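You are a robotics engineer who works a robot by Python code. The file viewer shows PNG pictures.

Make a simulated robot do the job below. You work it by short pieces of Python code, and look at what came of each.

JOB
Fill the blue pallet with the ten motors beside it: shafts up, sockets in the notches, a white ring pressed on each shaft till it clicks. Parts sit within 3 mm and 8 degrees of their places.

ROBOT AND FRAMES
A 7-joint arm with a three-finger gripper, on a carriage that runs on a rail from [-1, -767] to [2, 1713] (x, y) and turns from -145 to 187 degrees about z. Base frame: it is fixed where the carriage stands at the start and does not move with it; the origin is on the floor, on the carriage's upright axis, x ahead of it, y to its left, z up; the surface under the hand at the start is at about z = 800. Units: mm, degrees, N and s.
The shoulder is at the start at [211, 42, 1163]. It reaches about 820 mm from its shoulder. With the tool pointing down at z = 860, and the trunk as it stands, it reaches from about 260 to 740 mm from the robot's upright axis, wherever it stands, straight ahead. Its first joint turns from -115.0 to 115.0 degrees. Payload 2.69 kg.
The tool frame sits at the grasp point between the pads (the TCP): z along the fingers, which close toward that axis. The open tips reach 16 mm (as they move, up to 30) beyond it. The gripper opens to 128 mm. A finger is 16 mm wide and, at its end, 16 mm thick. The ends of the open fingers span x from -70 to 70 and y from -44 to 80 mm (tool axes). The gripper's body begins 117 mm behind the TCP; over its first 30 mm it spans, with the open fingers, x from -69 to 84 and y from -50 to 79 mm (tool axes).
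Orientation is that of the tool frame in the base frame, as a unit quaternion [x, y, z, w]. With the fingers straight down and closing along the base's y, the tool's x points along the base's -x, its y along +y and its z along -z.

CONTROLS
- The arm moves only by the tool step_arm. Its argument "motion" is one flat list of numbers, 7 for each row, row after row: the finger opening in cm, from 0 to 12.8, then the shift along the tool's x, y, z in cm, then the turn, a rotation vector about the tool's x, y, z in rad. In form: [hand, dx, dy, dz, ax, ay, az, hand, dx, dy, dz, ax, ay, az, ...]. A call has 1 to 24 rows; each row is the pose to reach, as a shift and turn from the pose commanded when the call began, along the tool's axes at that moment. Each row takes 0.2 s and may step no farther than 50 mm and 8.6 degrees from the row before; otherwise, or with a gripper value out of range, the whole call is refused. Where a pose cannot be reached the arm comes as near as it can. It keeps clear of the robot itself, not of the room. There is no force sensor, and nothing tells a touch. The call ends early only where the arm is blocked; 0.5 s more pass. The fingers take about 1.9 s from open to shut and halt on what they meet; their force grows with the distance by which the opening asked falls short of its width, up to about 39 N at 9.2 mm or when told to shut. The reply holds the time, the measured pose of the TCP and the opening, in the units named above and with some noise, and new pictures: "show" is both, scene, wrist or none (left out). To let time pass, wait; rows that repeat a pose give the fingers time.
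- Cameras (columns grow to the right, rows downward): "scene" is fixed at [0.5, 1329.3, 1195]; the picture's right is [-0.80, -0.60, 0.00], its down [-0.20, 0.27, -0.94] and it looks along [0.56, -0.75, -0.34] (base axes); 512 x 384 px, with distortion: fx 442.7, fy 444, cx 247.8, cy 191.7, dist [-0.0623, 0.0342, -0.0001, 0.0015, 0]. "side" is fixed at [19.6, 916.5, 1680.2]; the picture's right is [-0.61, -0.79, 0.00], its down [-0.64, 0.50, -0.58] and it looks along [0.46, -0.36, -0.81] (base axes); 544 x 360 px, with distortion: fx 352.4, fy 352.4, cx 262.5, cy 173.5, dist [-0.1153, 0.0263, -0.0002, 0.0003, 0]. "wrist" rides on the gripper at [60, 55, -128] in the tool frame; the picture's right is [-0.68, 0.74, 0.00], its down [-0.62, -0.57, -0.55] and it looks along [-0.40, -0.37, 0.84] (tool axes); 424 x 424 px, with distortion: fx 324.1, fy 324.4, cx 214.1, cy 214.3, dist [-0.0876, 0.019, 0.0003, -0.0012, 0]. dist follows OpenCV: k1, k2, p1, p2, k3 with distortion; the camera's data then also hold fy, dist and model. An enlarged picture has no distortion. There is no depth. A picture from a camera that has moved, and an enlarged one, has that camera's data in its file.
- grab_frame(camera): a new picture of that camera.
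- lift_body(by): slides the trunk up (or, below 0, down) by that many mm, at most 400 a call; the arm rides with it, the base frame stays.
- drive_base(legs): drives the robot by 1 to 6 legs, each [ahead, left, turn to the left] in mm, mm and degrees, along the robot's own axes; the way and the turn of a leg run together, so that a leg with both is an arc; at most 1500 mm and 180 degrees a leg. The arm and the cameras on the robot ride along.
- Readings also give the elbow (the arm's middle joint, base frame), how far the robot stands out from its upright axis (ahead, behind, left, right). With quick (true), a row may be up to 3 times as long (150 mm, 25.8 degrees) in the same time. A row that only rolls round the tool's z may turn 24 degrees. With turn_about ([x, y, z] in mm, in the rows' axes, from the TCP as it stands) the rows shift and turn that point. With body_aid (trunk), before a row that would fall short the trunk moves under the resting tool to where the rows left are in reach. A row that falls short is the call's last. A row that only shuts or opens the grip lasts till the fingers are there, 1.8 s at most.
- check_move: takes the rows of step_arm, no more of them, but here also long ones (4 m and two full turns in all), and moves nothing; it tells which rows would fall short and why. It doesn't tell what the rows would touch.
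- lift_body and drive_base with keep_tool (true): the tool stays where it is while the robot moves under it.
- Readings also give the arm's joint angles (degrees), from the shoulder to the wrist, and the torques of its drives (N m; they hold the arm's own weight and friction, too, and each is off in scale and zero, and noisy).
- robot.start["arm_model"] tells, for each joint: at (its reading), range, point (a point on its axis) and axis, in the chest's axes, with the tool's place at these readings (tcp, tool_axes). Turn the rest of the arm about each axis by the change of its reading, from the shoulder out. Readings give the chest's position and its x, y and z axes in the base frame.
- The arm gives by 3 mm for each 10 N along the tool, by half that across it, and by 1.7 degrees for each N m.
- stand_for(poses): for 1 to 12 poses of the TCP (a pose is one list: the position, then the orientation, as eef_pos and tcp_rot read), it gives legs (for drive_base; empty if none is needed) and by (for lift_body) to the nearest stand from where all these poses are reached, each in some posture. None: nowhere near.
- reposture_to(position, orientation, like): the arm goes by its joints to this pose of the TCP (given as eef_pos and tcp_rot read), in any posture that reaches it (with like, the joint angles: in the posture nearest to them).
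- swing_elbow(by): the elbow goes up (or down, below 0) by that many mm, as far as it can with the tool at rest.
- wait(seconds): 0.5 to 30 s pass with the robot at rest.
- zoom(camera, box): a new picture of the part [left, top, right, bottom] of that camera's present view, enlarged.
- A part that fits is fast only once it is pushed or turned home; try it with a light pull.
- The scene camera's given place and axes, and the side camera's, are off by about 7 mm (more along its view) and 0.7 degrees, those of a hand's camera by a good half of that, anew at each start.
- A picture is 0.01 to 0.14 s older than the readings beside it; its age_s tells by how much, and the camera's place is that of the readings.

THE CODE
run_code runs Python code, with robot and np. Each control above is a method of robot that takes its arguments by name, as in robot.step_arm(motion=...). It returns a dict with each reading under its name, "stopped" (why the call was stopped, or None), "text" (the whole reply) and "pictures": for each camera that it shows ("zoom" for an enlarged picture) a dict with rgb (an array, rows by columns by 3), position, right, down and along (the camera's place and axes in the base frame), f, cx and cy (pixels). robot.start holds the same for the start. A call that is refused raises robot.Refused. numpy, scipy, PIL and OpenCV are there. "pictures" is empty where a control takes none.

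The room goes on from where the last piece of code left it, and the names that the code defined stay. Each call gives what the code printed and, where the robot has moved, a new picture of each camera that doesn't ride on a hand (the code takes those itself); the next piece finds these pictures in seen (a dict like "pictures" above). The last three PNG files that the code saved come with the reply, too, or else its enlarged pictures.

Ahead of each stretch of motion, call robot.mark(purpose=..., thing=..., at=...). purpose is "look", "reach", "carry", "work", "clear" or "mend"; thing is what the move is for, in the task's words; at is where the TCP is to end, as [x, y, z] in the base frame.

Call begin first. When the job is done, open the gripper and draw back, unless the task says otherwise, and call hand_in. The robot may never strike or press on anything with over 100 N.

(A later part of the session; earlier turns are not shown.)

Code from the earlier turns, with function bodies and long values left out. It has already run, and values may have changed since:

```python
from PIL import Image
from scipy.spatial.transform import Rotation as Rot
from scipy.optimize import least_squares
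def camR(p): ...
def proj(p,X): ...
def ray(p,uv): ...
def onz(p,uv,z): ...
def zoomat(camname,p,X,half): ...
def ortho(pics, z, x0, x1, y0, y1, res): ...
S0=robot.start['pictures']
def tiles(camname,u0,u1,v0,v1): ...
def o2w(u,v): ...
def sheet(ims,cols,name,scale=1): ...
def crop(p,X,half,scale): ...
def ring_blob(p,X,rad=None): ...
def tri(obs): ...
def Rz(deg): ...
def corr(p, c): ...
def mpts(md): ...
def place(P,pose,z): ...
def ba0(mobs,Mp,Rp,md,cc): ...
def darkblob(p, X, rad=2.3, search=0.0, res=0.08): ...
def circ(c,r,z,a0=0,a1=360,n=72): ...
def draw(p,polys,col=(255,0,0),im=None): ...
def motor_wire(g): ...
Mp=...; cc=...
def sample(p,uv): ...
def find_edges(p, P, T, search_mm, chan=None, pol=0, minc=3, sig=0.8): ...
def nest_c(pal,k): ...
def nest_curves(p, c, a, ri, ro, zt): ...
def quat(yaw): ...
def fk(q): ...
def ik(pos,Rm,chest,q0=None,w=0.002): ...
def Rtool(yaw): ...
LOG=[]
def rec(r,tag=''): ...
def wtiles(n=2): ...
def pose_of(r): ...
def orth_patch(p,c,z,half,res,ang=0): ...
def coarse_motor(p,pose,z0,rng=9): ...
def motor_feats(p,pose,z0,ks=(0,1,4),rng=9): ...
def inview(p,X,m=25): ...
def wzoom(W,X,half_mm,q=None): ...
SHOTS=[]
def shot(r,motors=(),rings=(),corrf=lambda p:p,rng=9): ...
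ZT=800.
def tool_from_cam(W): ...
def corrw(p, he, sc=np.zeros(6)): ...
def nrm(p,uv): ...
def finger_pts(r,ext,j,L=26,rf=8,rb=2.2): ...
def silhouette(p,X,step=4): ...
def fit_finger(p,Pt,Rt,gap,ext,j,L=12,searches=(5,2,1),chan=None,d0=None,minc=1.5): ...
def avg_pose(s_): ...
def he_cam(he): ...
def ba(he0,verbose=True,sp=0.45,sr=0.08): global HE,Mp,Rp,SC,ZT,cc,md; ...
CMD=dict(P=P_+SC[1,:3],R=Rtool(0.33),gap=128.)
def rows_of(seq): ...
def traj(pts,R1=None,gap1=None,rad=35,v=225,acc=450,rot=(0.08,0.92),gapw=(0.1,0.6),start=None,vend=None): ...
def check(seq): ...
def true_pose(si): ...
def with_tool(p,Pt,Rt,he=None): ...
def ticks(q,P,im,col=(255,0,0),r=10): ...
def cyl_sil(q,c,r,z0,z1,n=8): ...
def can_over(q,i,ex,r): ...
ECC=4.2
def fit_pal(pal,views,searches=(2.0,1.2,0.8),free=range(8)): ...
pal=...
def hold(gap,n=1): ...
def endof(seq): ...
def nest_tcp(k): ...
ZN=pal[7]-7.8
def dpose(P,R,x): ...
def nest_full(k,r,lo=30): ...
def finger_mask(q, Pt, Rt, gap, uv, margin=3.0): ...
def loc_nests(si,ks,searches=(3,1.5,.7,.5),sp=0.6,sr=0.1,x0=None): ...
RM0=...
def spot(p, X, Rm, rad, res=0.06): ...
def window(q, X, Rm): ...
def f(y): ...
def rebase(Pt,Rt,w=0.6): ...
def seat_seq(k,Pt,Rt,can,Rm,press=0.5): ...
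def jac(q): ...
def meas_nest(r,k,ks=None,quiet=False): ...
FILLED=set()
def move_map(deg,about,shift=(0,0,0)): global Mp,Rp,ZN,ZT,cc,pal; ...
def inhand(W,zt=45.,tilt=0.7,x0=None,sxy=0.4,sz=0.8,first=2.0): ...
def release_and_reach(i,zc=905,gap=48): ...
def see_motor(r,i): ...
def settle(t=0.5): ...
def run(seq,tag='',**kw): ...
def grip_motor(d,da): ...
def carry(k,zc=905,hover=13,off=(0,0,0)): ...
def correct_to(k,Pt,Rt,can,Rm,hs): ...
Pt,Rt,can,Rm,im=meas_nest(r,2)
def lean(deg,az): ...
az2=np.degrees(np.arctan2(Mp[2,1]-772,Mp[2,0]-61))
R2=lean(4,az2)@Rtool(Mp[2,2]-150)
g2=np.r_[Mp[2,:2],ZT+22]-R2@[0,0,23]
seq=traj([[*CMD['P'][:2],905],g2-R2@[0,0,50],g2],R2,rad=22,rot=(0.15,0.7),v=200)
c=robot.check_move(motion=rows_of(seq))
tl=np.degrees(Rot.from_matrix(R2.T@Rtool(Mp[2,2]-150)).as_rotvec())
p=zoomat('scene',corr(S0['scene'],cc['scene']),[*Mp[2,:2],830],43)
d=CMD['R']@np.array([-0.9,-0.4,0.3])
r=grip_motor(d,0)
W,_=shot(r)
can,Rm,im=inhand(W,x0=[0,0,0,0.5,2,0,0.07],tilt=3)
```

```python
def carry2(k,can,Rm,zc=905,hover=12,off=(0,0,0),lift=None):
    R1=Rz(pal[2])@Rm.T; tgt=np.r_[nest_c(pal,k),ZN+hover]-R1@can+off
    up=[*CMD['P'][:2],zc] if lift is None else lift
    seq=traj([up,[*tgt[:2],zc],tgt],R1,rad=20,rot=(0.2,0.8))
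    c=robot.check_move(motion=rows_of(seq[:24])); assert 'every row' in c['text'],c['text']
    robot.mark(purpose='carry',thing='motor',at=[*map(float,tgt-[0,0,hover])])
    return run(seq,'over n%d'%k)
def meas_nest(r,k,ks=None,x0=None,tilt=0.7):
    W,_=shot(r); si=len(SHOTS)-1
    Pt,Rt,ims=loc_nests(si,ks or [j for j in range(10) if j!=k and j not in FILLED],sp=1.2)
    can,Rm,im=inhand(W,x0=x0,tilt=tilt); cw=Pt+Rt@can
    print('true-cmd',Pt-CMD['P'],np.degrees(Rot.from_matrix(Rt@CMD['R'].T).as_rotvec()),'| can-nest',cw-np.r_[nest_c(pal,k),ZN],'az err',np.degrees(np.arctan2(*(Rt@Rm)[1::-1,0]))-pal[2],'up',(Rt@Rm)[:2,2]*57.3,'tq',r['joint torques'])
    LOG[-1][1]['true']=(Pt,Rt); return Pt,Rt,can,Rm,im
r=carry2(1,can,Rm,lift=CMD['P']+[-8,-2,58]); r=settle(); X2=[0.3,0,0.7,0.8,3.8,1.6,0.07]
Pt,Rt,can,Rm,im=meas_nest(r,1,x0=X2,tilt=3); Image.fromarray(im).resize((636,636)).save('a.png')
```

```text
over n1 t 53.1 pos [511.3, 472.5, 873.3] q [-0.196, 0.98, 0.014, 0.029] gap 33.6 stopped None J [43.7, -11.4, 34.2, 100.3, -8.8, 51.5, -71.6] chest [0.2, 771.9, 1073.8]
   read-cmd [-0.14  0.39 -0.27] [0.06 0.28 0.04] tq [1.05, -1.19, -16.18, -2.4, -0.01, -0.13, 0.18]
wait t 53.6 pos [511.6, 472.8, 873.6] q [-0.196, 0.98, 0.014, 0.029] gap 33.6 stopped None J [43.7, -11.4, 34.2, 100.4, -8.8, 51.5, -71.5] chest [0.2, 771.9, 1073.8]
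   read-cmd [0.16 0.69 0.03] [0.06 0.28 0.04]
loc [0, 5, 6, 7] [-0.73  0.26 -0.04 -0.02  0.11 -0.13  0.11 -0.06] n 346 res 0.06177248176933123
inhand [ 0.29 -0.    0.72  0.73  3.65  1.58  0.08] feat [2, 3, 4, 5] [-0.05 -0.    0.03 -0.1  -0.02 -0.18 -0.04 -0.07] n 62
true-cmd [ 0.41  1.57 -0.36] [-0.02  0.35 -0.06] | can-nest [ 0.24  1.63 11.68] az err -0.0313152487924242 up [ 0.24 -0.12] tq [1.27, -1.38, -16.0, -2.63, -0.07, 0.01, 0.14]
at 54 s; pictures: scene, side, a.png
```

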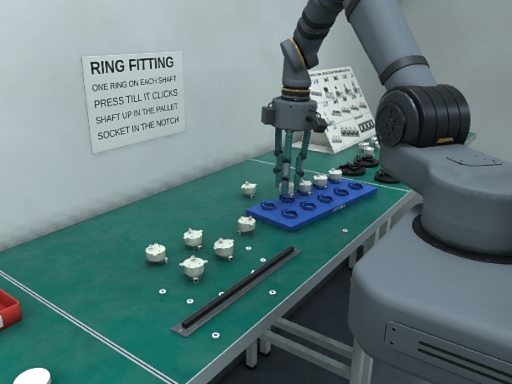

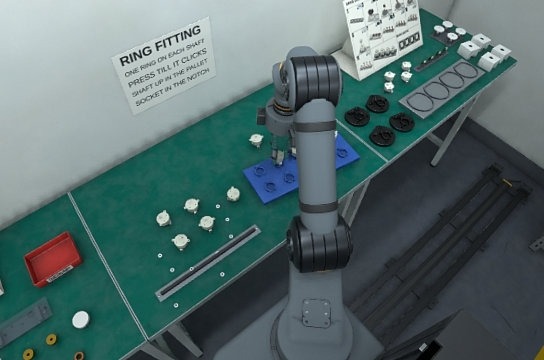

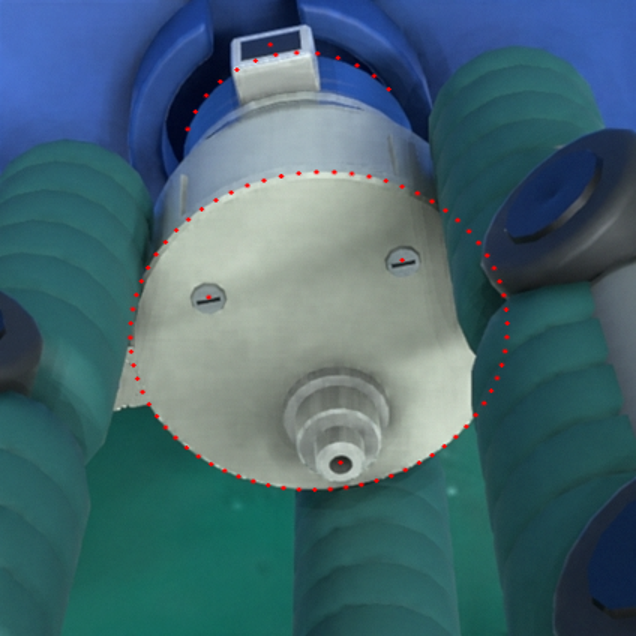

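```python
def seat(k,Pt,Rt,can,Rm,**kw):
    r=run(correct_to(k,Pt,Rt,can,Rm,(10.5,9,6,2,-0.8)),'seat'); o=meas_nest(r,k,**kw); h=(o[0]+o[1]@o[2])[2]-ZN
    assert h<2.2,'not seated'
    FILLED.add(k); rebase(o[0]-[0,0,0.6],o[1],0.3); return o[4]
def fetch(i,k,zc=905):
    r=release_and_reach(i,zc); d,da,im=see_motor(r,i); assert np.linalg.norm(d)<5 and abs(da)<4
    r=grip_motor(d,da); CMD['P']=CMD['P']-d*0.6
    W,_=shot(r); can,Rm,im2=inhand(W); Rm=Rot.from_rotvec([0,0,Rot.from_matrix(Rm@RM0.T).as_rotvec()[2]]).as_matrix()@RM0
    r=carry2(k,can,Rm,zc); r=settle(); return meas_nest(r,k),im
im0=seat(1,Pt,Rt,can,Rm,x0=X2,tilt=3)
(Pt,Rt,can,Rm,im2),im=fetch(9,0,zc=905); sheet([im0,im,im2],3,'a.png')
```

```text
corr [ -0.23  -1.63 -11.68] 0.0313152487924242
seat t 54.8 pos [511.7, 471.5, 860.6] q [-0.196, 0.98, 0.014, 0.029] gap 33.6 stopped None J [44.0, -11.3, 35.8, 100.9, -7.6, 49.0, -71.6] chest [0.2, 772.2, 1073.8]
   read-cmd [ 0.49  1.01 -0.48] [0.06 0.28 0.01] tq [2.42, -0.3, -16.15, -2.14, -0.36, -0.36, 0.08]
loc [0, 5, 6, 7] [-0.21  0.04  0.19 -0.01  0.09 -0.06  0.1  -0.05] n 348 res 0.0572234046430271
inhand [0.29 0.   0.7  0.71 3.62 1.56 0.08] feat [2, 3, 4, 5] [-0.05 -0.01  0.03 -0.09 -0.01 -0.18 -0.03 -0.07] n 62
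true-cmd [-0.03  0.84  0.38] [ 0.09  0.29 -0.09] | can-nest [-0.38 -0.62 -0.05] az err -0.00022993633211854103 up [ 0.16 -0.25] tq [2.42, -0.3, -16.15, -2.14, -0.36, -0.36, 0.08]
open t 55.6 pos [510.9, 469.6, 861.7] q [-0.196, 0.98, 0.014, 0.03] gap 48.5 stopped None J [44.1, -11.3, 35.9, 100.7, -7.6, 49.1, -71.8] chest [0.2, 771.9, 1073.8]
   read-cmd [-0.28 -1.73  1.34] [0.05 0.08 0.04] tq [1.0, -1.31, -16.26, -2.29, -0.12, -0.04, 0.18]
around m9 t 57.5 pos [627.0, 468.1, 847.5] q [-0.097, 0.995, 0.001, -0.001] gap 48.5 stopped None J [33.3, -6.1, 58.1, 57.4, -21.4, 76.2, -59.3] chest [0.0, 772.0, 1073.8]
   read-cmd [ 0.21 -1.39  2.81] [0.1  0.13 0.09] tq [1.59, -1.43, -20.58, -2.85, -0.05, -0.11, 0.19]
inhand [ 0.    1.49  2.84  0.03 -0.03 -0.26  0.06] feat [2, 3, 4, 5] [-0.05 -0.07  0.04 -0.07 -0.01 -0.14 -0.01 -0.13] n 66
motor offset [-0.28  1.46 -2.84] turn 0.25983313661518537
grip t 58.9 pos [627.4, 470.1, 843.2] q [-0.099, 0.995, 0.0, 0.0] gap 33.7 stopped None J [33.3, -6.3, 57.9, 58.6, -20.9, 74.9, -59.0] chest [0.2, 771.9, 1073.8]
   read-cmd [ 0.88 -0.84  1.35] [ 0.   -0.    0.06] tq [1.39, -1.28, -20.18, -2.92, -0.12, -0.04, 0.13]
inhand [ 0.08 -0.37 -0.48  0.06  0.12  0.02  0.09] feat [2, 3, 4, 5] [-0.06 -0.07  0.07 -0.09 -0.01 -0.17 -0.02 -0.08] n 64
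over n0 t 61.3 pos [523.7, 536.9, 871.3] q [-0.184, 0.983, -0.001, -0.002] gap 33.7 stopped None J [36.1, -12.8, 32.0, 105.2, -13.3, 50.0, -57.2] chest [0.2, 771.9, 1073.8]
   read-cmd [ 0.92 -1.57 -1.07] [-0.15  0.2   0.21] tq [1.34, -1.0, -15.12, -2.38, -0.15, 0.03, 0.09]
wait t 61.8 pos [523.5, 536.8, 871.3] q [-0.184, 0.983, -0.001, -0.002] gap 33.7 stopped None J [36.1, -12.8, 31.9, 105.2, -13.3, 50.0, -57.1] chest [0.2, 771.9, 1073.8]
   read-cmd [ 0.72 -1.67 -1.07] [-0.15  0.2   0.21]
loc [5, 6] [-0.05  0.83  0.44  0.09 -0.01 -0.07  0.15 -0.11] n 190 res 0.05212155313840148
inhand [ 0.07 -0.29 -0.46 -0.13 -0.38 -0.74  0.06] feat [2, 3, 4, 5] [ 0.03  0.16 -0.01 -0.05  0.   -0.19 -0.07 -0.02] n 64
true-cmd [ 0.83 -0.91 -1.1 ] [0.   0.15 0.09] | can-nest [ 0.84 -0.76 10.87] az err 0.8505914557131575 up [-0.16 -0.27] tq [1.39, -1.26, -15.35, -2.46, -0.16, 0.01, 0.14]
at 62 s; pictures: scene, side, a.png
```

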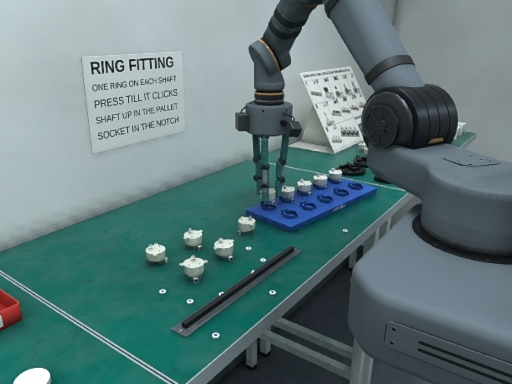

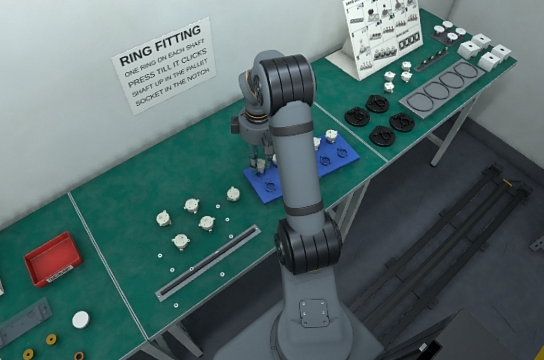

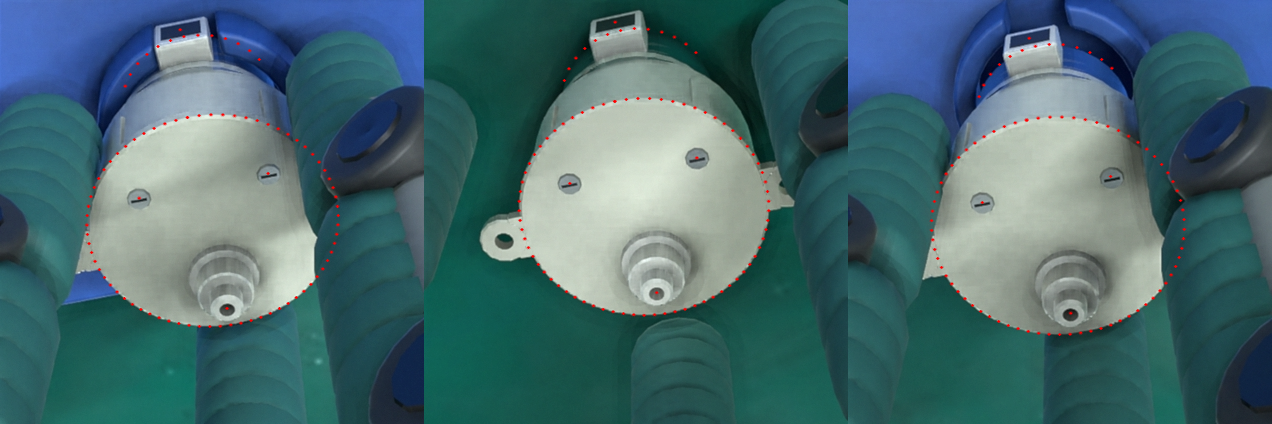

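```python
def correct_to(k,Pt,Rt,can,Rm,hs,gain=0.8):
    az=np.degrees(np.arctan2(*(Rt@Rm)[1::-1,0])); dR=Rz(pal[2]-az); d=np.r_[nest_c(pal,k),ZN]-(Pt+dR@Rt@can); d[:2]*=gain; print('corr',d,pal[2]-az)
    return [(CMD['P']+d+[0,0,h],dR@CMD['R'],CMD['gap']) for h in hs]
def seat(k,Pt,Rt,can,Rm,**kw):
    r=run(correct_to(k,Pt,Rt,can,Rm,(10,8.7,6,2,-0.8)),'seat'); o=meas_nest(r,k,**kw); h=(o[0]+o[1]@o[2])[2]-ZN
    assert h<2.2,'not seated'
    FILLED.add(k); return o[4]
def release(k,zc=905,gap=48):
    robot.mark(purpose='clear',thing='motor',at=[*map(float,CMD['P'][:2]),float(zc)])
    r=run([(CMD['P']+[0,0,-0.3],CMD['R'],float(gap))],'open'); W,_=shot(r)
    Pt,Rt,ims=loc_nests(len(SHOTS)-1,[j for j in range(10) if j not in FILLED],sp=1.2); LOG[-1][1]['true']=(Pt,Rt)
    print('FREE true-cmd',Pt-CMD['P'],np.degrees(Rot.from_matrix(Rt@CMD['R'].T).as_rotvec())); rebase(CMD['P']+0.7*(Pt-CMD['P']),Rt,0.3)
def reach(i,zc=905):
    tgt=np.r_[Mp[i,:2],ZT+45]
    seq=traj([[*CMD['P'][:2],zc],[*tgt[:2],zc-8],tgt],Rtool(Mp[i,2]-150),rad=22,rot=(0.15,0.8))
    robot.mark(purpose='reach',thing='motor',at=[*map(float,tgt)])
    return run(seq,'around m%d'%i)
def fetch(i,k,zc=905):
    r=reach(i,zc); d,da,im=see_motor(r,i); assert np.linalg.norm(d)<5 and abs(da)<4
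    r=grip_motor(d,da); CMD['P']=CMD['P']-d*0.4
    W,_=shot(r); can,Rm,im2=inhand(W); Rm=Rot.from_rotvec([0,0,Rot.from_matrix(Rm@RM0.T).as_rotvec()[2]]).as_matrix()@RM0
    r=carry2(k,can,Rm,zc+7); r=settle(); return meas_nest(r,k),im
im0=seat(0,Pt,Rt,can,Rm); release(0)
(Pt,Rt,can,Rm,im2),im=fetch(3,9,zc=905); sheet([im0,im,im2],3,'a.png'); Image.fromarray(SHOTS[-1]['W']['rgb']).resize((848,848)).save('w.png')
```

```text
corr [ -0.68   0.56 -10.87] -0.8505914557131575
seat t 63.1 pos [521.7, 537.3, 861.0] q [-0.177, 0.984, 0.0, -0.001] gap 33.7 stopped None J [36.0, -12.6, 33.3, 106.2, -12.6, 47.3, -55.6] chest [0.2, 772.0, 1073.8]
   read-cmd [-0.4  -1.73  0.3 ] [-0.02  0.11  0.25] tq [1.4, -1.29, -15.49, -2.11, -0.06, -0.12, 0.1]
loc [5, 6] [-0.5   0.34  0.11  0.06 -0.01 -0.13  0.14 -0.1 ] n 190 res 0.055844148914260726
inhand [ 0.1  -0.26 -0.56 -0.01 -0.26 -0.48  0.05] feat [2, 3, 4, 5] [-0.02  0.15  0.02 -0.07  0.01 -0.19 -0.06 -0.04] n 63
true-cmd [ 0.42 -1.33 -0.29] [0.04 0.1  0.17] | can-nest [-0.26 -0.56  0.1 ] az err -0.18284712107200107 up [-0.15 -0.14] tq [1.4, -1.29, -15.49, -2.11, -0.06, -0.12, 0.1]
open t 63.9 pos [522.2, 538.5, 859.5] q [-0.177, 0.984, 0.0, -0.001] gap 47.8 stopped None J [36.0, -12.7, 33.1, 106.5, -12.5, 47.1, -55.5] chest [0.2, 771.9, 1073.8]
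   read-cmd [ 0.1  -0.53 -0.9 ] [-0.02  0.11  0.25] tq [1.13, -1.13, -14.98, -2.28, -0.15, 0.08, 0.1]
loc [5, 6] [-0.38 -0.12 -0.32  0.08 -0.04 -0.04  0.15 -0.09] n 190 res 0.05407306717399019
FREE true-cmd [-0.22 -0.43 -0.55] [0.06 0.04 0.21]
around m3 t 66.9 pos [556.7, 850.4, 845.2] q [-0.611, 0.791, -0.001, 0.002] gap 47.8 stopped None J [13.3, -31.3, 34.5, 108.5, -11.1, 42.7, -68.0] chest [0.2, 772.0, 1073.8]
   read-cmd [ 0.89 -1.04  0.51] [ 0.05 -0.25 -0.04] tq [1.62, -1.49, -15.29, -1.72, -0.06, -0.13, 0.18]
inhand [-0.15 -0.25  0.24 -0.04  0.03 -0.12  0.08] feat [2, 3, 4, 5] [-0.05 -0.07  0.06 -0.08 -0.01 -0.16 -0.01 -0.07] n 65
motor offset [ 0.27  0.08 -0.24] turn 0.11806969700992909
grip t 68.0 pos [555.5, 851.9, 843.2] q [-0.615, 0.789, -0.001, 0.002] gap 33.9 stopped None J [13.3, -31.4, 34.7, 108.6, -11.0, 42.4, -68.4] chest [0.2, 771.9, 1073.8]
   read-cmd [-0.58  0.38 -1.25] [ 0.05 -0.25  0.34] tq [1.47, -1.64, -14.96, -2.14, -0.14, 0.0, 0.09]
inhand [-0.08 -0.23 -0.02 -0.3   0.27 -0.37  0.13] feat [2, 3, 4, 5] [ 0.04 -0.17 -0.09 -0.1  -0.   -0.19 -0.01 -0.03] n 65
over n9 t 72.0 pos [418.6, 286.2, 872.2] q [-0.179, 0.984, -0.003, 0.001] gap 33.9 stopped None J [57.3, -4.4, 45.8, 77.0, -18.2, 66.6, -91.3] chest [0.2, 771.9, 1073.7]
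   read-cmd [ 0.42 -1.26 -0.61] [-0.32 -0.17  0.02] tq [1.09, -1.32, -19.07, -2.77, -0.06, -0.12, 0.14]
wait t 72.5 pos [418.9, 286.6, 872.6] q [-0.179, 0.984, -0.003, 0.001] gap 33.9 stopped None J [57.3, -4.5, 45.8, 77.0, -18.2, 66.7, -91.3] chest [0.2, 771.9, 1073.7]
   read-cmd [ 0.72 -0.86 -0.21] [-0.32 -0.17  0.02]
loc [8] [-0.72  0.49 -0.27  0.01  0.    0.01 -0.02  0.02] n 99 res 0.061324953585318184
inhand [ 0.05 -0.13 -0.3  -0.22  0.27 -0.23  0.1 ] feat [2, 3, 4, 5] [-0.06 -0.08  0.06 -0.09 -0.02 -0.18 -0.01 -0.07] n 63
true-cmd [-0.24 -0.95 -1.31] [-0.3  -0.27  0.01] | can-nest [-0.18 -1.15 10.95] az err -0.1339679369947646 up [0.06 0.18] tq [1.37, -1.33, -18.59, -3.12, -0.13, 0.06, 0.11]
at 73 s; pictures: scene, side, a.png, w.png
```

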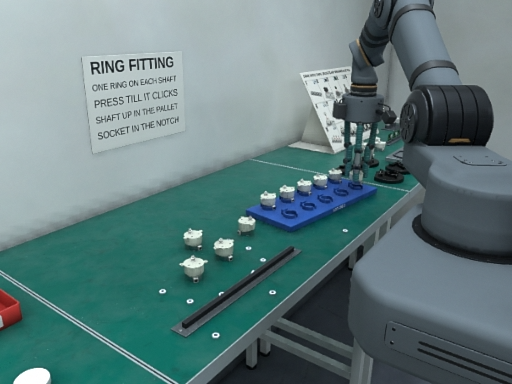

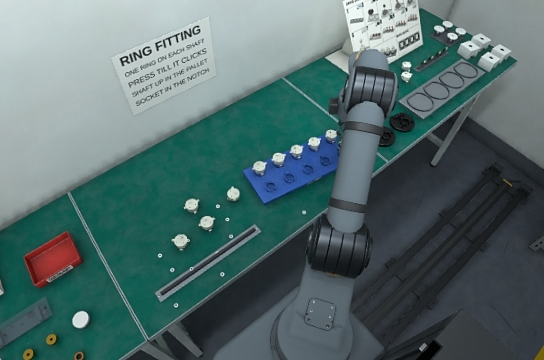

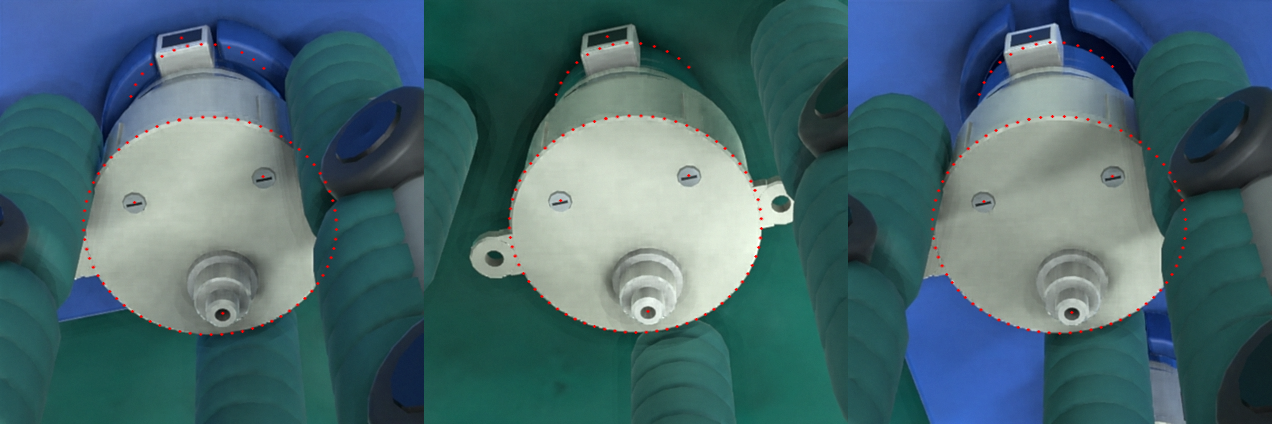

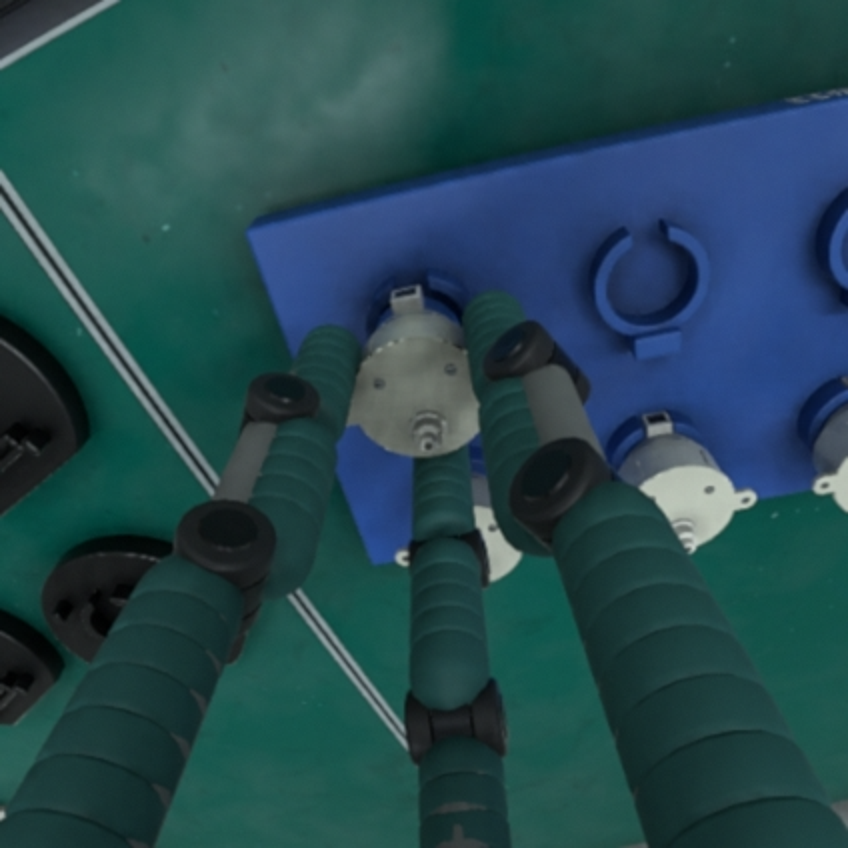

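```python
def motor_mask(q,Pt,Rt,uv,margin=1.0):
    d=ray(q,uv)@Rt; o=(q['position']-Pt)@Rt; ok=np.ones(len(d),bool)
    for zs,c,r in((np.arange(16,33,2.),(0,0),17.6),(np.arange(33,46,1.5),(ECC*.866,ECC*.5),12.2),(np.arange(36,45,1.5),(16.5*.866,16.5*.5),4.6)):
        for z in zs:
            X=o+d*((z-o[2])/d[:,2])[:,None]; ok&=np.hypot(X[:,0]-c[0],X[:,1]-c[1])>r+margin
    return ok
def loc_nests(si,ks,searches=(3,1.5,.7,.5),sp=0.6,sr=0.1,x0=None,own=None):
    W=SHOTS[si]['W']; P0,R0=avg_pose(SHOTS[si]); gap=SHOTS[si]['r']['finger_gap']; x=np.r_[-0.8,0.3,0,0,0,0,0.11,-0.05] if x0 is None else x0; Z={}
    q=with_tool(W,P0,R0)
    for k in ks:
        X=np.r_[nest_c(pal,k),pal[7]]
        if inview(q,X,-8) and finger_mask(q,P0,R0,gap,proj(q,X),0)[0]: Z[k]=wzoom(W,X,26,q)
    if own is not None: Z[own]=wzoom(W,np.r_[nest_c(pal,own),pal[7]],26,q)
    for sm in searches:
        Pt,Rt=dpose(P0,R0,x); E=[]
        for k,p in Z.items():
            q=with_tool(p,Pt,Rt)
            for j in(0,1):
                P,T,t=nest_full(k,pal[5+j]+x[6+j]); c=np.r_[nest_c(pal,k),pal[7]]
                if k==own:
                    t=np.r_[np.arange(26,100,2.5),np.arange(260,335,2.5)]; tr=np.radians(t+pal[2]); U=np.stack([np.cos(tr),np.sin(tr),0*tr],1); P=c+U*(pal[5+j]+x[6+j]); T=np.stack([-U[:,1],U[:,0],0*tr],1)
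                m=finger_mask(q,Pt,Rt,gap,proj(q,P),1.5)&((j==0)|(np.abs(t-180)>30))
                if k==own: m&=motor_mask(q,Pt,Rt,proj(q,P))
                if m.sum()<3: continue
                P,T=P[m],T[m]; idx,e,n,sc=find_edges(q,P,T,min(sm,2.0) if k==own else sm,minc=0.5,pol=(1 if j else -1),sig=1.2)
                E.append((k,p,j,(P[idx]-c)/(pal[5+j]+x[6+j]),c,e,n,sc))
        def f(y):
            Pt,Rt=dpose(P0,R0,y); r=[]
            for k,p,j,u,c,e,n,sc in E:
                if len(u): r+=list(((proj(with_tool(p,Pt,Rt),c+u*(pal[5+j]+y[6+j]))-e)*n).sum(1)/sc/(0.3*sm))
            r=np.array(r); r=np.sign(r)*np.sqrt(np.log1p(r*r))
            return np.r_[r,(y[:2]-[-0.7,0.3])/sp,(y[2]+0.2)/0.6,y[3:6]/sr,(y[6:]-[0.11,-0.05])/0.05]
        s=least_squares(f,x); x=s.x
    Pt,Rt=dpose(P0,R0,x); ims=[]
    for k,p in Z.items():
        q=with_tool(p,Pt,Rt); im=np.clip(p['rgb']*(2.0 if k==own else 1.4),0,255).astype(np.uint8); pts=[c+u*(pal[5+j]+x[6+j]) for kk,_,j,u,c,*_ in E if kk==k and len(u)]
        ims.append(ticks(q,np.vstack(pts),im,r=12) if pts else im)
    print('loc',[(k,len(u)) for k,p,j,u,*_ in E],x,'res',np.median(np.abs(s.fun))*0.3*sm); return Pt,Rt,ims
def meas_nest(r,k,ks=None,x0=None,tilt=0.7,new=True,own=True):
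    global LASTIMS
    if new: shot(r)
    si=len(SHOTS)-1; W=SHOTS[si]['W']
    Pt,Rt,LASTIMS=loc_nests(si,[j for j in range(10) if j!=k and j not in FILLED],sp=1.0,own=k if own else None)
    can,Rm,im=inhand(W,x0=x0,tilt=tilt); cw=Pt+Rt@can
    print('true-cmd',Pt-CMD['P'],np.degrees(Rot.from_matrix(Rt@CMD['R'].T).as_rotvec()),'| can-nest',cw-np.r_[nest_c(pal,k),ZN],'az err',np.degrees(np.arctan2(*(Rt@Rm)[1::-1,0]))-pal[2],'up',(Rt@Rm)[:2,2]*57.3,'tq',r['joint torques'])
    LOG[-1][1]['true']=(Pt,Rt); return Pt,Rt,can,Rm,im
r=LOG[-1][1]; Pt,Rt,can,Rm,im=meas_nest(r,9,new=False); sheet(LASTIMS,3,'a.png',1.3)
```

```text
loc [(8, 49), (8, 40), (9, 23), (9, 27)] [-0.28  0.68 -1.29  0.04 -0.04  0.01 -0.06 -0.03] res 0.08193157124765682
inhand [ 0.06 -0.13 -0.31 -0.22  0.27 -0.23  0.1 ] feat [2, 3, 4, 5] [-0.06 -0.08  0.06 -0.09 -0.02 -0.18 -0.01 -0.07] n 63
true-cmd [ 0.2  -0.76 -2.33] [-0.27 -0.31  0.01] | can-nest [ 0.3  -0.95  9.94] az err -0.1317715461674709 up [0.02 0.16] tq [1.37, -1.33, -18.59, -3.12, -0.13, 0.06, 0.11]
at 73 s; pictures: a.png
```

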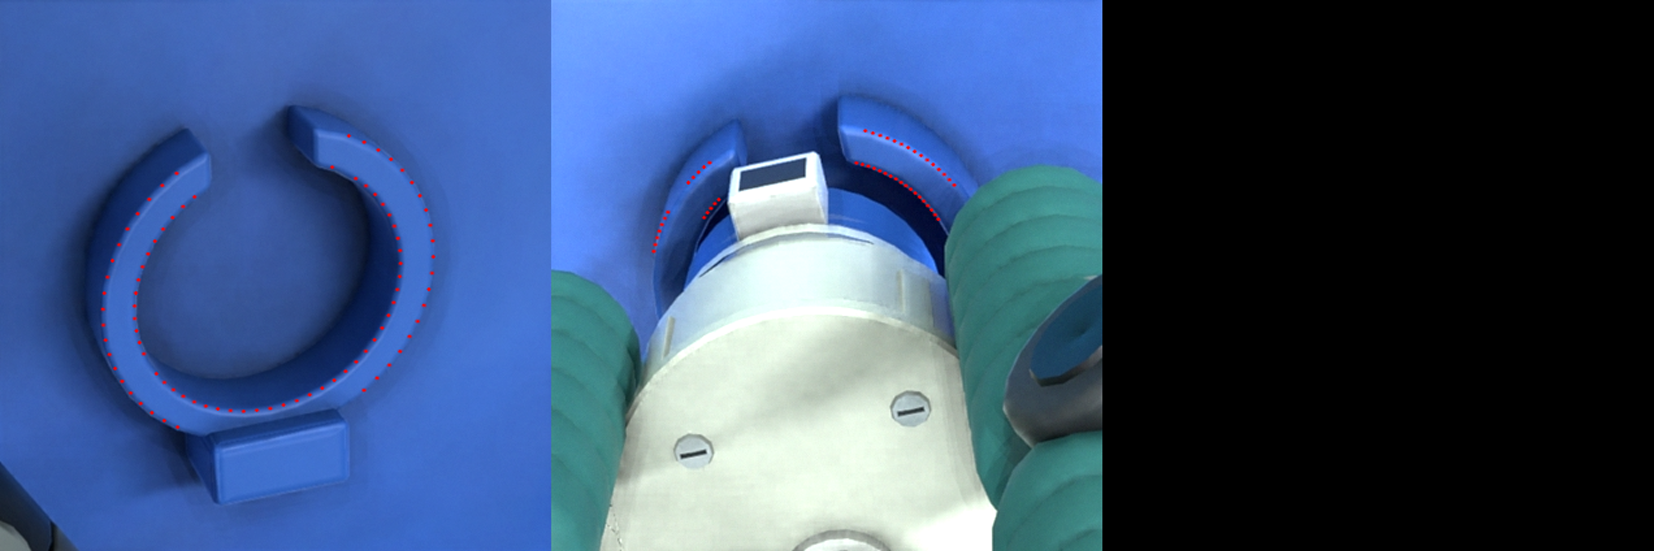

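```python
Pt=Pt+[-0.22,-0.1,0.5]
im0=seat(9,Pt,Rt,can,Rm,own=False); release(9)
(Pt,Rt,can,Rm,im2),im=fetch(4,8,zc=905); sheet([im0,im,im2]+LASTIMS,3,'a.png')
Pt2,Rt2,*_=meas_nest(LOG[-1][1],8,new=False,own=False)
```

```text
corr [ -0.06   0.85 -10.44] 0.1317715461674709
seat t 73.8 pos [417.3, 286.0, 861.8] q [-0.179, 0.984, -0.003, 0.002] gap 33.9 stopped None J [57.2, -4.4, 46.8, 77.8, -17.5, 64.6, -90.7] chest [0.3, 771.9, 1073.7]
   read-cmd [-0.82 -2.31  0.23] [-0.3  -0.29 -0.11] tq [1.22, -0.99, -19.02, -2.66, -0.14, -0.16, 0.15]
loc [(8, 49), (8, 39)] [-0.35  0.86 -0.17  0.02 -0.01 -0.    0.02  0.03] res 0.056179038918159195
inhand [ 0.06 -0.13 -0.32 -0.21  0.26 -0.22  0.1 ] feat [2, 3, 4, 5] [-0.06 -0.08  0.05 -0.09 -0.02 -0.17 -0.01 -0.07] n 64
true-cmd [-0.21 -1.41 -0.45] [-0.25 -0.29 -0.13] | can-nest [-0.19 -0.73  0.6 ] az err -0.15417070884393524 up [0.03 0.14] tq [1.22, -0.99, -19.02, -2.66, -0.14, -0.16, 0.15]
open t 74.6 pos [417.3, 286.0, 862.0] q [-0.179, 0.984, 0.001, 0.0] gap 48.0 stopped None J [57.2, -4.4, 47.3, 76.7, -17.9, 65.8, -91.1] chest [0.2, 771.9, 1073.7]
   read-cmd [-0.82 -2.31  0.73] [ 0.11  0.02 -0.11] tq [1.24, -1.26, -18.56, -2.59, -0.11, -0.06, 0.13]
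loc [(8, 44), (8, 29)] [-0.16  0.81 -0.28 -0.    0.   -0.    0.04  0.02] res 0.04845203298920415
FREE true-cmd [-0.25 -1.63 -0.04] [ 0.15 -0.04 -0.14]
around m4 t 78.4 pos [466.7, 847.1, 845.0] q [0.081, 0.997, -0.001, 0.001] gap 48.0 stopped None J [-0.4, -15.5, 21.3, 136.3, -7.3, 25.8, 19.7] chest [0.2, 772.0, 1073.3]
   read-cmd [-0.1   0.74  0.31] [-0.12 -0.1  -0.08] tq [1.53, -1.62, -11.44, -1.12, -0.07, -0.17, 0.08]
inhand [-1.36  0.52  1.48 -0.09  0.1  -0.13  0.09] feat [2, 3, 4, 5] [-0.01 -0.08 -0.06 -0.16  0.01 -0.18  0.   -0.03] n 65
motor offset [ 1.4   0.33 -1.48] turn 0.12506890214910982
grip t 79.8 pos [468.0, 845.8, 844.0] q [0.077, 0.997, -0.002, 0.001] gap 33.7 stopped None J [-0.4, -15.6, 21.8, 136.2, -7.1, 25.3, 19.2] chest [0.2, 772.0, 1073.3]
   read-cmd [-0.2  -0.9   0.79] [-0.24 -0.1   0.25] tq [1.51, -1.27, -11.16, -1.24, -0.13, -0.06, 0.14]
inhand [ 0.08 -0.04 -0.44  0.17  0.25  0.02  0.09] feat [2, 3, 4, 5] [-0.11  0.04 -0.02 -0.19  0.04 -0.19  0.01 -0.05] n 64
over n8 t 83.5 pos [430.0, 349.9, 872.3] q [-0.185, 0.983, -0.001, 0.001] gap 33.7 stopped None J [54.0, -6.8, 37.8, 93.1, -15.2, 57.1, -83.4] chest [0.2, 772.0, 1073.3]
   read-cmd [ 1.32 -2.8  -0.11] [-0.09 -0.13  0.32] tq [1.06, -1.43, -17.05, -2.43, -0.16, 0.0, 0.17]
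wait t 84.0 pos [430.1, 350.2, 872.4] q [-0.185, 0.983, 0.0, 0.001] gap 33.7 stopped None J [54.0, -6.8, 37.8, 93.1, -15.2, 57.2, -83.4] chest [0.2, 771.9, 1073.3]
   read-cmd [ 1.42 -2.5  -0.01] [ 0.02 -0.11  0.32]
loc [(7, 51), (7, 39), (8, 29), (8, 33)] [-0.74  1.16 -1.49  0.05 -0.03 -0.06 -0.06  0.07] res 0.07859744758633207
inhand [ 0.05 -0.09 -0.47 -0.08  0.25  0.03  0.1 ] feat [2, 3, 4, 5] [-0.06 -0.07  0.06 -0.09 -0.02 -0.18 -0.02 -0.07] n 64
true-cmd [ 0.66 -0.9  -1.15] [ 0.01 -0.22  0.23] | can-nest [ 0.83 -0.85 10.88] az err 0.2222468951291603 up [0.04 0.  ] tq [1.43, -1.28, -16.76, -2.66, -0.13, -0.02, 0.12]
loc [(7, 49), (7, 39)] [-0.94  1.03 -0.72 -0.    0.    0.    0.03  0.06] res 0.05445834022191446
inhand [ 0.05 -0.09 -0.47 -0.07  0.25  0.02  0.1 ] feat [2, 3, 4, 5] [-0.05 -0.07  0.06 -0.09 -0.02 -0.18 -0.02 -0.07] n 64
true-cmd [ 0.45 -1.04 -0.38] [-0.04 -0.19  0.29] | can-nest [ 0.6  -1.03 11.65] az err 0.28818720582663104 up [0.07 0.06] tq [1.43, -1.28, -16.76, -2.66, -0.13, -0.02, 0.12]
at 84 s; pictures: scene, side, a.png
```

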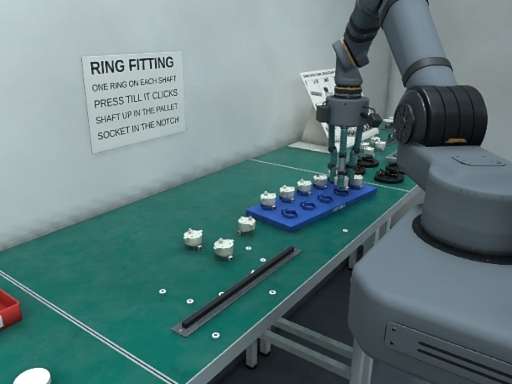

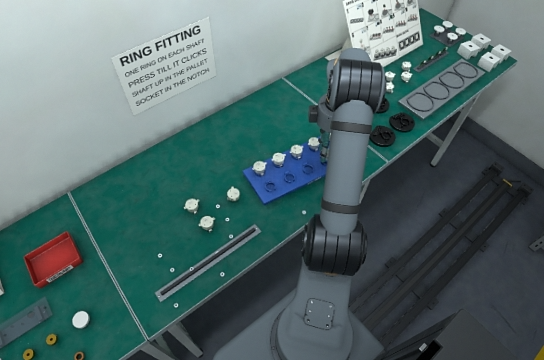

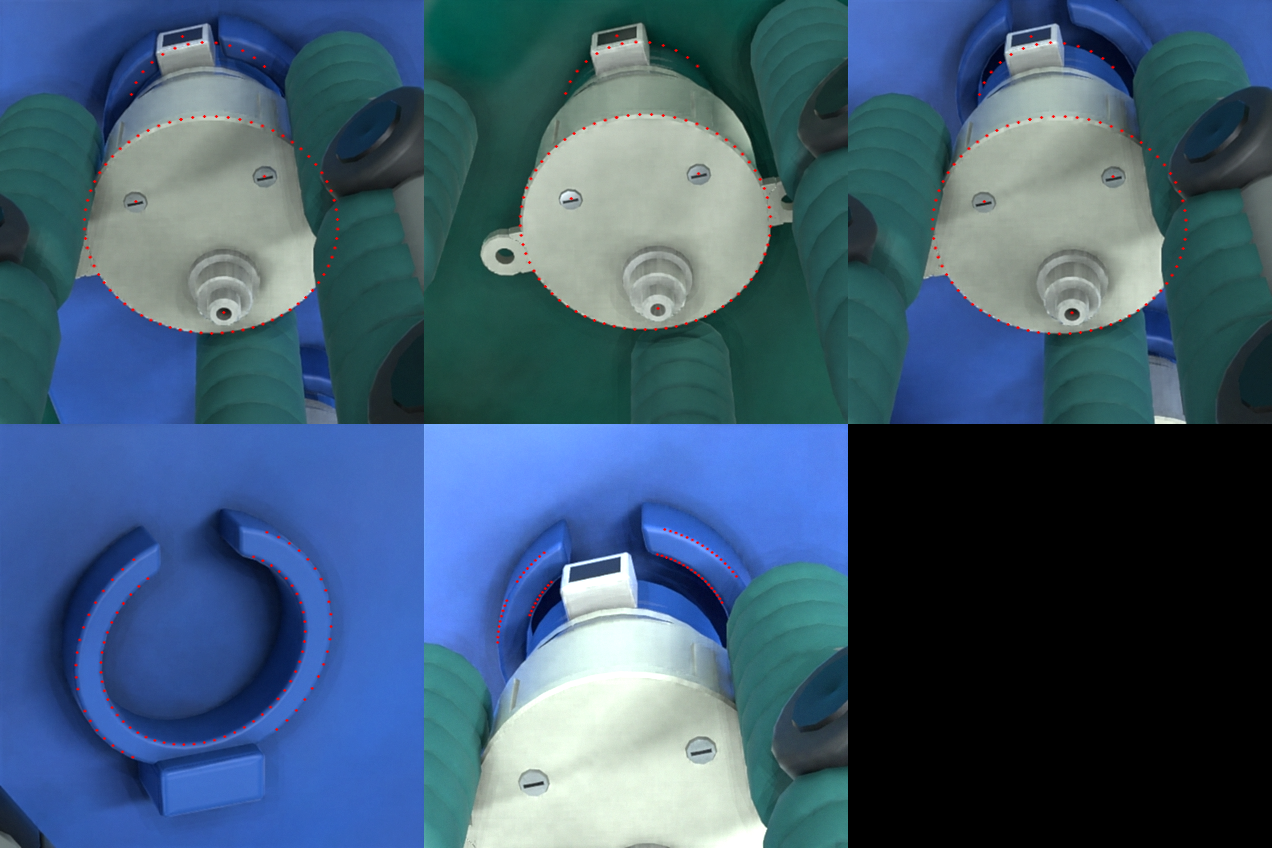

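```python
def correct_to(k,Pt,Rt,can,Rm,hs,gain=0.95):
    az=np.degrees(np.arctan2(*(Rt@Rm)[1::-1,0])); dR=Rz(pal[2]-az); d=np.r_[nest_c(pal,k),ZN]-(Pt+dR@Rt@can); d[:2]*=gain; print('corr',d,pal[2]-az)
    return [(CMD['P']+d+[0,0,h],dR@CMD['R'],CMD['gap']) for h in hs]
RAILV=[]
def fetch(i,k,zc=905,look=False):
    r=reach(i,zc); d,da,im=see_motor(r,i); assert np.linalg.norm(d)<5 and abs(da)<4
    r=grip_motor(d,da); CMD['P']=CMD['P']-d*0.4
    W,_=shot(r); can,Rm,im2=inhand(W); Rm=Rot.from_rotvec([0,0,Rot.from_matrix(Rm@RM0.T).as_rotvec()[2]]).as_matrix()@RM0
    if look: RAILV.append((len(SHOTS)-1,wtiles(3)))
    r=carry2(k,can,Rm,zc+7); r=settle(); a=meas_nest(r,k); b=meas_nest(r,k,new=False,own=False) if k!=5 else a
    return ((a[0]+b[0])/2,)+a[1:],im
Pt=(Pt+Pt2)/2
im0=seat(8,Pt,Rt,can,Rm,own=False); release(8)
(Pt,Rt,can,Rm,im2),im=fetch(6,7,look=True); sheet([im0,im,im2],3,'a.png'); Image.fromarray(SHOTS[RAILV[-1][0]]['W']['rgb']).resize((848,848)).save('w.png')
```

```text
corr [ -0.7    0.86 -11.26] -0.2222468951291603
seat t 85.3 pos [430.1, 352.8, 859.6] q [-0.181, 0.984, -0.002, 0.001] gap 33.7 stopped None J [53.8, -6.7, 39.0, 94.3, -14.4, 54.3, -82.0] chest [0.0, 772.0, 1073.3]
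   read-cmd [ 2.12 -0.76 -0.74] [-0.2  -0.15  0.08] tq [1.2, -1.33, -16.13, -2.08, -0.01, 0.06, 0.12]
loc [(7, 50), (7, 38)] [-1.11  1.02 -0.11  0.03 -0.01  0.01  0.    0.03] res 0.044142154538431046
inhand [ 0.05 -0.09 -0.48 -0.1   0.24 -0.    0.1 ] feat [2, 3, 4, 5] [-0.06 -0.07  0.06 -0.08 -0.02 -0.18 -0.01 -0.06] n 62
true-cmd [ 0.99 -0.43 -0.3 ] [-0.13 -0.18  0.08] | can-nest [ 0.44  0.41 -0.33] az err -0.11949224218915333 up [0.08 0.12] tq [1.2, -1.33, -16.13, -2.08, -0.01, 0.06, 0.12]
open t 86.0 pos [429.3, 352.7, 858.7] q [-0.181, 0.984, -0.002, 0.001] gap 48.2 stopped None J [53.9, -6.7, 38.8, 94.8, -14.3, 53.9, -81.9] chest [0.2, 771.9, 1073.3]
   read-cmd [ 1.32 -0.86 -1.34] [-0.2  -0.15  0.08] tq [1.18, -1.31, -16.48, -2.69, -0.17, 0.08, 0.11]
loc [(7, 37), (7, 28)] [-1.11  1.16 -0.03  0.02 -0.    0.    0.02  0.01] res 0.043079643682973706
FREE true-cmd [ 0.14  0.47 -0.62] [-0.18 -0.23  0.03]
around m6 t 89.2 pos [472.1, 761.4, 844.7] q [-0.18, 0.984, -0.002, 0.001] gap 48.2 stopped None J [13.1, -18.3, 21.8, 136.2, -6.9, 25.3, -21.2] chest [0.2, 771.9, 1073.3]
   read-cmd [1.63 0.34 0.01] [-0.2  -0.15 -0.12] tq [0.98, -1.98, -11.22, -1.03, -0.05, -0.13, 0.15]
inhand [ 1.09 -0.77 -1.19 -0.08 -0.03 -0.18  0.1 ] feat [2, 3, 4, 5] [-0.04 -0.06  0.07 -0.08 -0.01 -0.16 -0.02 -0.06] n 66
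motor offset [-0.75 -1.07  1.19] turn 0.1843234408281944
grip t 90.6 pos [470.8, 761.1, 846.6] q [-0.186, 0.983, -0.002, 0.002] gap 34.2 stopped None J [13.4, -18.4, 21.3, 136.4, -6.9, 25.7, -22.1] chest [0.2, 771.9, 1073.3]
   read-cmd [1.07 1.11 0.72] [-0.18 -0.27  0.39] tq [1.41, -1.27, -11.03, -1.29, -0.15, -0.02, 0.13]
inhand [ 0.03  0.24  0.92 -0.24 -0.21  1.12  0.04] feat [2, 3, 4, 5] [-0.02  0.15  0.02 -0.07  0.02 -0.18 -0.06 -0.04] n 63
over n7 t 93.5 pos [440.1, 418.1, 875.7] q [-0.19, 0.982, 0.0, -0.002] gap 34.2 stopped None J [48.6, -7.4, 31.0, 105.6, -13.5, 50.4, -75.9] chest [0.2, 771.9, 1073.3]
   read-cmd [1.12 0.7  1.92] [-0.04  0.22 -0.19] tq [1.16, -1.2, -15.21, -2.41, -0.04, -0.09, 0.17]
wait t 94.0 pos [440.2, 418.5, 876.1] q [-0.19, 0.982, -0.001, -0.001] gap 34.2 stopped None J [48.6, -7.4, 30.9, 105.7, -13.5, 50.4, -75.9] chest [0.2, 771.9, 1073.3]
   read-cmd [1.22 1.1  2.32] [-0.13  0.09 -0.19]
loc [(6, 51), (6, 40), (7, 28), (7, 37)] [-0.95 -1.03 -0.72 -0.02  0.   -0.07 -0.05  0.06] res 0.08881735104305566
inhand [ 0.    0.07  1.09 -0.2   0.25  1.72  0.08] feat [2, 3, 4, 5] [-0.05 -0.08  0.04 -0.09 -0.02 -0.16 -0.02 -0.09] n 63
true-cmd [-0.08 -0.48  1.83] [-0.22  0.04 -0.26] | can-nest [-0.18 -0.81 13.69] az err -0.8607812404570154 up [0.35 0.12] tq [1.21, -1.26, -15.03, -2.32, -0.12, 0.07, 0.09]
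loc [(6, 49), (6, 39)] [-0.93 -1.09 -0.55 -0.02 -0.01  0.    0.02  0.04] res 0.05281740941200381
inhand [ 0.    0.07  1.08 -0.19  0.26  1.72  0.08] feat [2, 3, 4, 5] [-0.05 -0.08  0.04 -0.09 -0.02 -0.16 -0.02 -0.09] n 63
true-cmd [-0.05 -0.54  1.99] [-0.21  0.02 -0.19] | can-nest [-0.14 -0.88 13.85] az err -0.7887845510849729 up [0.33 0.12] tq [1.21, -1.26, -15.03, -2.32, -0.12, 0.07, 0.09]
at 94 s; pictures: scene, side, a.png, w.png
```

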